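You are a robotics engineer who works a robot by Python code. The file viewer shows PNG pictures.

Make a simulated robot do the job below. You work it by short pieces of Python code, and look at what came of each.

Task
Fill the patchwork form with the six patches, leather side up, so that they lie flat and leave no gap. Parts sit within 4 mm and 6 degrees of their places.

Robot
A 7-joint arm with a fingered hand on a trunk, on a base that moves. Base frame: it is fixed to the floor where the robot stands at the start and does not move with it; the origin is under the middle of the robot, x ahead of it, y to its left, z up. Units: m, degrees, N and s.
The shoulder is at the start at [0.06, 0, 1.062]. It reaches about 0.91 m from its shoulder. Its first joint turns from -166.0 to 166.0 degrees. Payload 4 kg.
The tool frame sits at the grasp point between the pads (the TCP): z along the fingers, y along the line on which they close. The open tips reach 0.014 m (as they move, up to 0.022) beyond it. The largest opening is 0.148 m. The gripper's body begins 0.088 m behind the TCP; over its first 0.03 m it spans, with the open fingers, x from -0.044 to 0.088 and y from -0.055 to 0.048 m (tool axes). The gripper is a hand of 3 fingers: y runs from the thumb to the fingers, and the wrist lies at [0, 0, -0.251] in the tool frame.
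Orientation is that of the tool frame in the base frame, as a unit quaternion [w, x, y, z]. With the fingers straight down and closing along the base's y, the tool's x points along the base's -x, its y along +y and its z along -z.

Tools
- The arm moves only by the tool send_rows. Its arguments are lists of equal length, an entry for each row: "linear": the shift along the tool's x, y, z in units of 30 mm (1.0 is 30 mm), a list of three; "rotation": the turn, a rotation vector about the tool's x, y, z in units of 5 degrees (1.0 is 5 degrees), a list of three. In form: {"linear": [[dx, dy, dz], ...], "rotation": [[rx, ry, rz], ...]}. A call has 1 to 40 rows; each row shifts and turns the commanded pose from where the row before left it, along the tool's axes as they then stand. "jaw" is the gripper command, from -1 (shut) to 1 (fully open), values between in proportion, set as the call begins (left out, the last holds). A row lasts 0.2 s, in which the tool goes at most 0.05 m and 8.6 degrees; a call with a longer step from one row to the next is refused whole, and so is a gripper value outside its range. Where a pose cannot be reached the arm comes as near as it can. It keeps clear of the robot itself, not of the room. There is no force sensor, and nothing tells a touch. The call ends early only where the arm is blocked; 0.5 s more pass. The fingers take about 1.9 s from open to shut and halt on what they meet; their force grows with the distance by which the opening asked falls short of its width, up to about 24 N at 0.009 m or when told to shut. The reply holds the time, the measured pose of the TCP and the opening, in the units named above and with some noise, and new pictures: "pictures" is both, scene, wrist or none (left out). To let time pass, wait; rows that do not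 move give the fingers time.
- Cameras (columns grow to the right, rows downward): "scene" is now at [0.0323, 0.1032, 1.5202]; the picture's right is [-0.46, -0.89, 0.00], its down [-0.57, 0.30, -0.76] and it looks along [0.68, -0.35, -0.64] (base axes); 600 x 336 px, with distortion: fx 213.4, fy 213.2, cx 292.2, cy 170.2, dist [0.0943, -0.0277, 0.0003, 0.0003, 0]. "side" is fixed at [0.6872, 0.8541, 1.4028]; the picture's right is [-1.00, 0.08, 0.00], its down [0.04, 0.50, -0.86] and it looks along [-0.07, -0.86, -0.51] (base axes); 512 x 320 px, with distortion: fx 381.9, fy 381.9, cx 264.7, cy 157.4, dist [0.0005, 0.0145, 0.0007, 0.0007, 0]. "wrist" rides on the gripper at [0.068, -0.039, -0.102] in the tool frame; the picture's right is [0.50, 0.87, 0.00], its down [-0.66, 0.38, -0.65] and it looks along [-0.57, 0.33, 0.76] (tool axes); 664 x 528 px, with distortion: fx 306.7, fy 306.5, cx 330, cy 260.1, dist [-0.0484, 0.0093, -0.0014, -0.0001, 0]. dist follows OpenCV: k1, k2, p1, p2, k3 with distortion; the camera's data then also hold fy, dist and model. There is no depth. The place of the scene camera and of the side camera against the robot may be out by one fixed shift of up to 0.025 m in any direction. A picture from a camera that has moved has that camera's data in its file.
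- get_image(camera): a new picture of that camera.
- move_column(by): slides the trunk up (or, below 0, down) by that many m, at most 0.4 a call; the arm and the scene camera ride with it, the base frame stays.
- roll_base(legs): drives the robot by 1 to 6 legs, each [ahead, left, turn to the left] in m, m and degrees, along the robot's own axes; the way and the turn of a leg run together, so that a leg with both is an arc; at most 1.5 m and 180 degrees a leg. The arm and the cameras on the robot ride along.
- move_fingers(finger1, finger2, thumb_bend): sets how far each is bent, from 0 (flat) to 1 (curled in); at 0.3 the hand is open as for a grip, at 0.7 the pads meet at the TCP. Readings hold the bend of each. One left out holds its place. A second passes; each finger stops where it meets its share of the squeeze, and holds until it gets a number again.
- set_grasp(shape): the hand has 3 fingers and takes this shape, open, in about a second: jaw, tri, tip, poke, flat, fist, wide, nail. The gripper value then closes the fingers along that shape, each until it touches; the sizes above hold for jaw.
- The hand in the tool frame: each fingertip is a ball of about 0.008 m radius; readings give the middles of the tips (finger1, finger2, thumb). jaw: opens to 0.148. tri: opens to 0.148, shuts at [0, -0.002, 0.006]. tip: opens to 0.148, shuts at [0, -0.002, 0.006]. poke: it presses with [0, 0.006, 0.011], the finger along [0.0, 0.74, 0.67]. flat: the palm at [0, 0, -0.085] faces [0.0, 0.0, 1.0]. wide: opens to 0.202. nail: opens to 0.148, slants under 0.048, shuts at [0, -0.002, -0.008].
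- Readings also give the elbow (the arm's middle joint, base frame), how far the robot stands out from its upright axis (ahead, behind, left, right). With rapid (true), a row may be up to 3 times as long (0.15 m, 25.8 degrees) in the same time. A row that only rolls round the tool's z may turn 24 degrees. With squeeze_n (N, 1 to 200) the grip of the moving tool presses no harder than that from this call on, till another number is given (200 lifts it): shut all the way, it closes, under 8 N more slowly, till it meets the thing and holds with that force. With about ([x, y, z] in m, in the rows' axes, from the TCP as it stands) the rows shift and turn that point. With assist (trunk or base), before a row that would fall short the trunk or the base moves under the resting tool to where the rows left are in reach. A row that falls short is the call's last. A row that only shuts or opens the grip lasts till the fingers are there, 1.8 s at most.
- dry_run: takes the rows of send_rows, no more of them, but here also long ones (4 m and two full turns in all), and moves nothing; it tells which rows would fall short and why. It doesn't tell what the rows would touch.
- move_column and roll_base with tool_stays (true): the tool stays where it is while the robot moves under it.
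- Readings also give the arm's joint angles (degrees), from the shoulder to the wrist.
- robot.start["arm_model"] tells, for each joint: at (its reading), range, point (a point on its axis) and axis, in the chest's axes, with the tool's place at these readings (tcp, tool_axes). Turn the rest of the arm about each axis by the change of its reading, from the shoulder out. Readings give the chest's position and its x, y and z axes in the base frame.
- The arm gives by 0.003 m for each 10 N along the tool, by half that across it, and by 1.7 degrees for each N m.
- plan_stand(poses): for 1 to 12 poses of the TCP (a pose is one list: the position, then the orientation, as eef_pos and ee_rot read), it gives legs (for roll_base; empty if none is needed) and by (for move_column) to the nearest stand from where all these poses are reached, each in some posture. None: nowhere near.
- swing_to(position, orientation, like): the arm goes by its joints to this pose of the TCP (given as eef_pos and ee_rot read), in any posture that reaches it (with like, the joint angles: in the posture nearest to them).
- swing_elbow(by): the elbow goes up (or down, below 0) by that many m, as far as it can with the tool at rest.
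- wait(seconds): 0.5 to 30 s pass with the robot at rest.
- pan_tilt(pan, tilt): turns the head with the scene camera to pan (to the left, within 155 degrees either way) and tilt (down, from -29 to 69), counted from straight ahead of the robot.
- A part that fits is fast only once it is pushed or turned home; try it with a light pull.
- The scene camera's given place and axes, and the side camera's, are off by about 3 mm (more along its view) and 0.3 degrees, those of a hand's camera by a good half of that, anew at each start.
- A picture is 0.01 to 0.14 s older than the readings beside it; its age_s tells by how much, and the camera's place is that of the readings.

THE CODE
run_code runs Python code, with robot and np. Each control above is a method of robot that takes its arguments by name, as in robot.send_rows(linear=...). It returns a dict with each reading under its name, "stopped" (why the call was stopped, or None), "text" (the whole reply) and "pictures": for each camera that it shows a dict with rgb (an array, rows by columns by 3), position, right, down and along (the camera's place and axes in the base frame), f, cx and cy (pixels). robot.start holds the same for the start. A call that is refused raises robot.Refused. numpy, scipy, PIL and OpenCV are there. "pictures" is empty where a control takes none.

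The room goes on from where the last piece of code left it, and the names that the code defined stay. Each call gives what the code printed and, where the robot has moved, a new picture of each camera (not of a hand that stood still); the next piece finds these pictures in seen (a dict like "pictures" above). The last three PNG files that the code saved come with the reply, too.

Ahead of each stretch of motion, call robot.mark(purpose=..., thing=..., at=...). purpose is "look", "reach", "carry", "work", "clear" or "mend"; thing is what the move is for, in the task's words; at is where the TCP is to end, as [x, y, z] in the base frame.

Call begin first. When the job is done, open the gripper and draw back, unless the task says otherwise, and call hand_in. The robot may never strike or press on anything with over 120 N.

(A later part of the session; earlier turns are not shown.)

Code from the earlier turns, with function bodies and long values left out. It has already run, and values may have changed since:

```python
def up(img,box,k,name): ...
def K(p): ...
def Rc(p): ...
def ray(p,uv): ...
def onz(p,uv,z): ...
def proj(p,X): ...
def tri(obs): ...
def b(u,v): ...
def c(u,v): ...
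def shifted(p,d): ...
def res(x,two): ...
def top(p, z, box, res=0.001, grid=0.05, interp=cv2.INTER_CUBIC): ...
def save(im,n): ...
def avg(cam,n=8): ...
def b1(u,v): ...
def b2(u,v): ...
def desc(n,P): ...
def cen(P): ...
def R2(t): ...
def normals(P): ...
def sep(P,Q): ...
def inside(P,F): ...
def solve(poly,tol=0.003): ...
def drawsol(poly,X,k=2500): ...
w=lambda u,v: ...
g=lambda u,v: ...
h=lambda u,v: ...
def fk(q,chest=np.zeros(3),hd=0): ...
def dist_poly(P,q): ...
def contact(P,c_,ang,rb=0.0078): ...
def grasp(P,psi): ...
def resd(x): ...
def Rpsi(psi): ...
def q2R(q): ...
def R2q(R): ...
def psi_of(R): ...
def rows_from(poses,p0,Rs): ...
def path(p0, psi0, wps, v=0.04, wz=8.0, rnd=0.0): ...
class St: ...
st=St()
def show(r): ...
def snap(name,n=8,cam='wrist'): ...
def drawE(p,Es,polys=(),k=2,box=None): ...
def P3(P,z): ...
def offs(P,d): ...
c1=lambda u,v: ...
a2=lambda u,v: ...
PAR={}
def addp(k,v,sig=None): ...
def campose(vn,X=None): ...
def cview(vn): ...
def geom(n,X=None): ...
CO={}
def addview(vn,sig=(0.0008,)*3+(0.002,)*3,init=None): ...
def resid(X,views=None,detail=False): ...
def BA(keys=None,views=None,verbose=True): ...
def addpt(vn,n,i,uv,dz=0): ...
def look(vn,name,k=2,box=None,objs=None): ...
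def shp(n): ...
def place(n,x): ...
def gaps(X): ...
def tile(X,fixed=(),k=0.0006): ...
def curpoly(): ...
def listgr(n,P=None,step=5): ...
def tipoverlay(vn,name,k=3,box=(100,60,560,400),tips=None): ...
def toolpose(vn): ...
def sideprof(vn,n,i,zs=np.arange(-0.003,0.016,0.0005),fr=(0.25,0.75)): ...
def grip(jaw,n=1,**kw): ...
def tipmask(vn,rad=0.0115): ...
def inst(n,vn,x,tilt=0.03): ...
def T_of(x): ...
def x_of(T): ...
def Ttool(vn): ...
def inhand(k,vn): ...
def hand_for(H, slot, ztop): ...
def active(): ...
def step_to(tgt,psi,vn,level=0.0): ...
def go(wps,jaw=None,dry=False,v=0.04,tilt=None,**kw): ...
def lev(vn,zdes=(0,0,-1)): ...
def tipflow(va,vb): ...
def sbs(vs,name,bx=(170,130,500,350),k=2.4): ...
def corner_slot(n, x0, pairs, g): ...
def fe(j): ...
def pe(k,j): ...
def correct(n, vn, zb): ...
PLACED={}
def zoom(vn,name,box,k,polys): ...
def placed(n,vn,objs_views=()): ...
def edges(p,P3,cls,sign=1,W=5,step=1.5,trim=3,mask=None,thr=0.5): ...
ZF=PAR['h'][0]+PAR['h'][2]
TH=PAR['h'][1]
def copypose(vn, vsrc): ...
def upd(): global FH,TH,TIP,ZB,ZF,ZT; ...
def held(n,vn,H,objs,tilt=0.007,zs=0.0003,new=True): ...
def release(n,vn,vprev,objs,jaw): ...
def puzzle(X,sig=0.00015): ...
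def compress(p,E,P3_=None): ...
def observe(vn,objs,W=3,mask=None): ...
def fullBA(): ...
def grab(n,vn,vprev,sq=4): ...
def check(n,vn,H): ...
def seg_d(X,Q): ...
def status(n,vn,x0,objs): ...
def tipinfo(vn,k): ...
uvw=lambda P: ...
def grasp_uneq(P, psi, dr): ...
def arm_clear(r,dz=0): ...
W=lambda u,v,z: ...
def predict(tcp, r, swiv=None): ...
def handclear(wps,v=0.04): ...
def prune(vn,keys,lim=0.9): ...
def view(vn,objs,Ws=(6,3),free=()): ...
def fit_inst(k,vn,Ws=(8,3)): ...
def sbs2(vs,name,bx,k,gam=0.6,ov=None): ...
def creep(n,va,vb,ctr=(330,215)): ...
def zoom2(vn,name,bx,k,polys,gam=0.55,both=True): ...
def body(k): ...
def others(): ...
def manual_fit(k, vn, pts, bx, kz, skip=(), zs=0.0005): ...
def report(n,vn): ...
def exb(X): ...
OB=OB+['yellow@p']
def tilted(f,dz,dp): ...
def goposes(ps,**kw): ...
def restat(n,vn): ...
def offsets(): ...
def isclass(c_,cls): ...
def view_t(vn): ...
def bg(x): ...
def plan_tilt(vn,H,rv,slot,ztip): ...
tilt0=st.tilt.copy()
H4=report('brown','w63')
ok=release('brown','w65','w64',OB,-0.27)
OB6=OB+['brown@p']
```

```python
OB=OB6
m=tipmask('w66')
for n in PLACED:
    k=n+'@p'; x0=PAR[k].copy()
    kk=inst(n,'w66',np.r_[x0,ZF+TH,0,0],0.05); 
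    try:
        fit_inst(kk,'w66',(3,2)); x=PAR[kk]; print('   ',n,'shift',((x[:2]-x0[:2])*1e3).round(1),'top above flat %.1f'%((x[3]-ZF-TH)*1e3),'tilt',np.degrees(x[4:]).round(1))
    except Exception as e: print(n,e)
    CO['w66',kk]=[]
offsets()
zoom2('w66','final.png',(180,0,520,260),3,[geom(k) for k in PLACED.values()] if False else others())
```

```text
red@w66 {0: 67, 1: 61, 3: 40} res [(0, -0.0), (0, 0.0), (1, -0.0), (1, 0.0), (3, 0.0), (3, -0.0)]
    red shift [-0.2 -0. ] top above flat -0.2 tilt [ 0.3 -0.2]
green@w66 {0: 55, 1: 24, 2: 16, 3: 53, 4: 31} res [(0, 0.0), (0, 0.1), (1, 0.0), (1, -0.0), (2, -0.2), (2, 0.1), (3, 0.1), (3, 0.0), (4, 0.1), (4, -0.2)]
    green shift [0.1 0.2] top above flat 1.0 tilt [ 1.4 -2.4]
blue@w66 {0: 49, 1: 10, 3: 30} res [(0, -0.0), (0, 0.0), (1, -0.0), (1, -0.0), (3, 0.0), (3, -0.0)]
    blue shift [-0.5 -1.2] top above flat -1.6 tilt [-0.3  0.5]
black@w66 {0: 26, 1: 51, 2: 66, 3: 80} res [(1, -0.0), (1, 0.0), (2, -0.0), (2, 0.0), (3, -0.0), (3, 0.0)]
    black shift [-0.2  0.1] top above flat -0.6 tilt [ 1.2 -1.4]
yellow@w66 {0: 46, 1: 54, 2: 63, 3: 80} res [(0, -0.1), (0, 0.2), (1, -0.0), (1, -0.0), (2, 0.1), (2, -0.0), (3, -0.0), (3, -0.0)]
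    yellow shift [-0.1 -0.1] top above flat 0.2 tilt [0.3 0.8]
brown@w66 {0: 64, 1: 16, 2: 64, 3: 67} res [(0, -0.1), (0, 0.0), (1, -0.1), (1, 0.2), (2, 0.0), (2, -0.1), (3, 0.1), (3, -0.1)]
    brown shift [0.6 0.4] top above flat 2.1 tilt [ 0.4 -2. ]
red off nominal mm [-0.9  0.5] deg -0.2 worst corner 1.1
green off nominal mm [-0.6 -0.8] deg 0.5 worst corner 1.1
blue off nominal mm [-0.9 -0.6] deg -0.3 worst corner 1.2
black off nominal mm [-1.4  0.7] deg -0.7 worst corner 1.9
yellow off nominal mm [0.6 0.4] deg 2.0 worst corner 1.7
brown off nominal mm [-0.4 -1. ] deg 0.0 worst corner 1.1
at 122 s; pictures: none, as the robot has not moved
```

```python
zoom2('w66','final.png',(190,0,510,250),3,others())
# two-view fit of the free pose of brown
kk='brown@2v'; addp(kk,np.r_[PAR['brown@p'],ZF+TH,0,0],[0.02,0.02,0.2,0.01,0.1,0.1])
for vn in ('w65','w66'):
    observe(vn,[kk],3,tipmask(vn))
SD=BA([kk],['w65','w66'],verbose=False); x=PAR[kk]
print('top above flat %.2f'%((x[3]-ZF-TH)*1e3),'tilt',np.degrees(x[4:]).round(2),'corners',((geom(kk)[:,2]-ZF-TH)*1e3).round(1),SD[kk])
for vn in ('w65','w66'): CO[vn,kk]=[]
im=robot.get_image(camera='side')['pictures']['side']['rgb']
from PIL import Image
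Image.fromarray(im[125:200,225:325]).resize((1200,900),Image.BICUBIC).save('side.png')
```

```text
top above flat 0.93 tilt [-0.1  -0.77] corners [0.5 0.7 1.2 1.3] [0.15685897 0.09227595 2.69233662 0.43313187 7.42678106 9.92464374]
at 122 s; pictures: final.png, side.png
```

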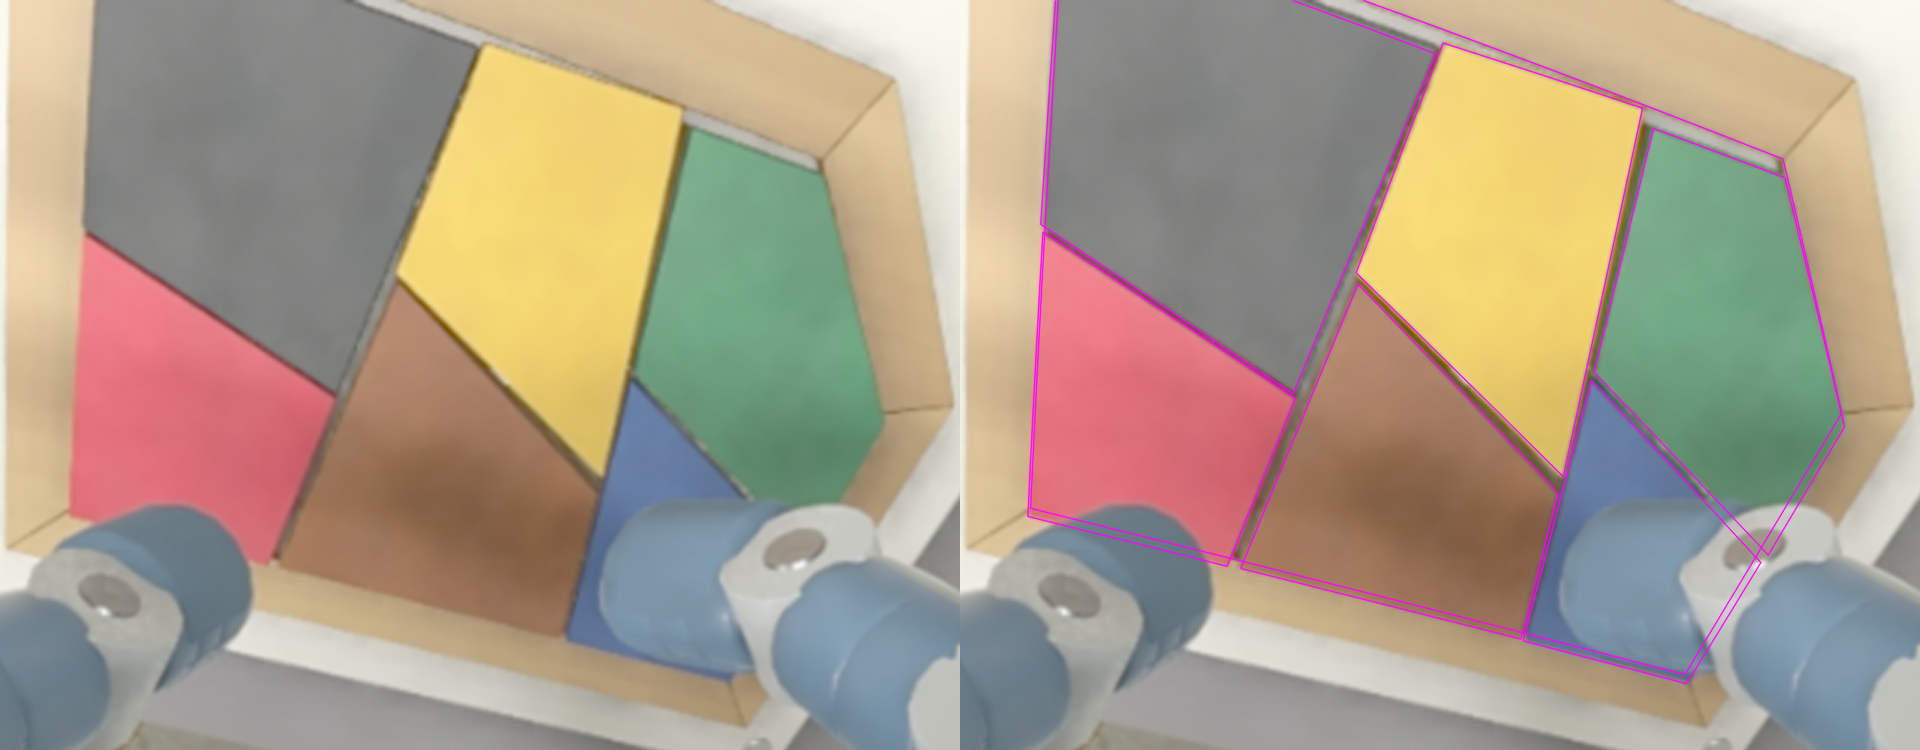

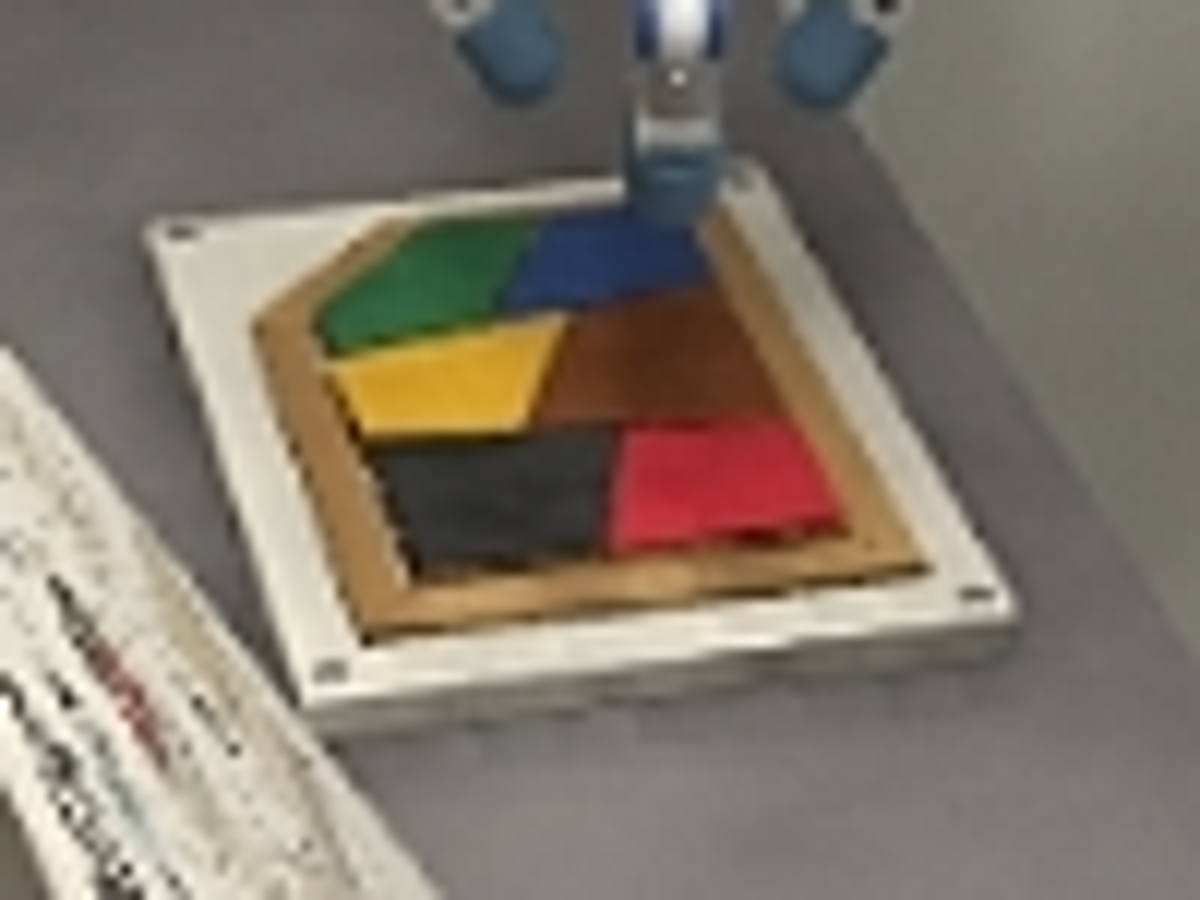

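```python
tgt=st.p+[0.0,-0.03,0.11]
wps=[(tgt,st.psi,0.035)]
a_,b_=handclear(wps); r=go(wps,dry=True)
if 'every row is in reach' in r['text'] and a_>0.05:
    robot.mark(purpose="clear",thing="patchwork form",at=[float(x) for x in tgt])
    r=go(wps,jaw=1,squeeze_n=200)
    print(r['text'])
```

```text
poster [0.179 0.19  0.207 0.224 0.235 0.239] 
wall [0.325 0.325 0.326 0.327 0.328 0.328] 
forearm [0.277 0.288 0.306 0.324 0.336 0.34 ]
6 every row is in reach
fingertips at the last pose, as now bent (base frame): [[0.583, -0.09, 1.05], [0.521, -0.083, 1.049], [0.558, -0.033, 1.05]]
t 123.8 stop None pos [0.5534, -0.0684, 1.0553] psi 173.58 z [-1.e-04 -2.e-03 -1.e+00] gap 0.1468 bend [0.3, 0.3, 0.31] 
  q [23.4, 15.2, -28.4, 112.3, 8.7, 54.5, 47.6] base [0.1958, 0.1829, 7.2] chest [0.1919, 0.185, 1.1488] elbow [0.3629, 0.1447, 1.4648]
  rows 6 tips [[0.0714, 0.0406, 0.0054], [-0.0714, 0.0405, 0.0059], [0.0004, -0.0823, 0.0059]]
t: 123.8
eef_pos: [0.5534, -0.0684, 1.0553]
ee_rot: [0.001, 0.998, -0.056, 0.0]
finger_gap: 0.1468
shape: jaw
bend: [0.3, 0.3, 0.31]
fingertips: [[0.0714, 0.0406, 0.0054], [-0.0714, 0.0405, 0.0059], [0.0004, -0.0823, 0.0059]]
joint angles: [23.4, 15.2, -28.4, 112.3, 8.7, 54.5, 47.6]
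elbow: [0.3629, 0.1447, 1.4648]
joints allow a turn about the tool's z of: [170.0, -230.0]
trunk travel left (down, up): [-0.583, 0.007]
robot x, y, heading: [0.1958, 0.1829, 7.2]
stands out: [0.429, 0.302, 0.343, 0.365]
chest position: [0.1919, 0.185, 1.1488]
chest axes: [[0.9921, 0.1256, -0.0001], [-0.1256, 0.9921, 0.0001], [0.0001, -0.0001, 1.0]]
head pan, tilt: [20.0, 59.9]
at 124 s; pictures: scene, wrist, side
```

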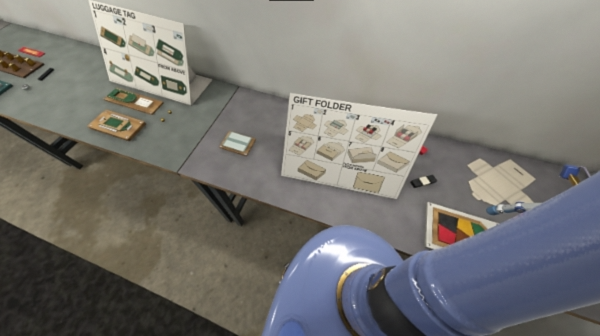

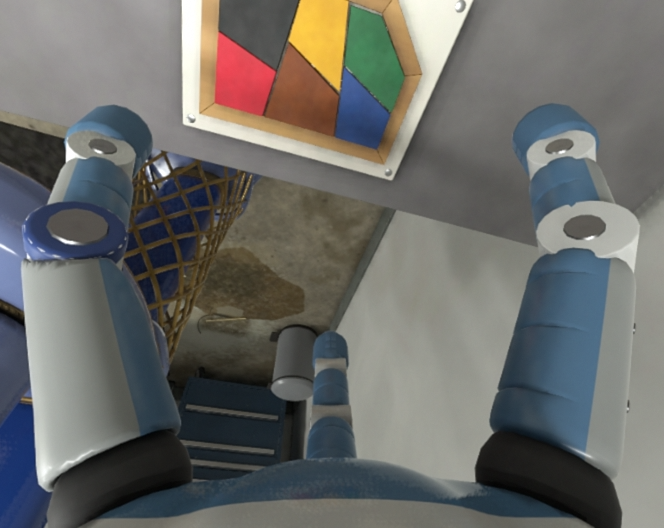

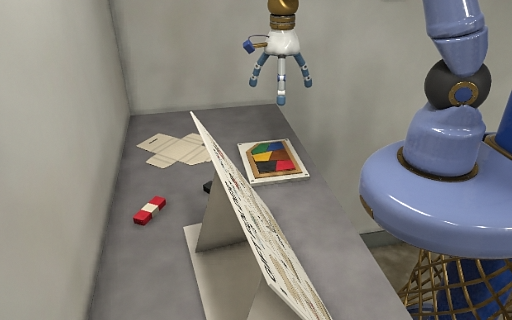

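Request:
hand_in()

```text
Handed in.
```

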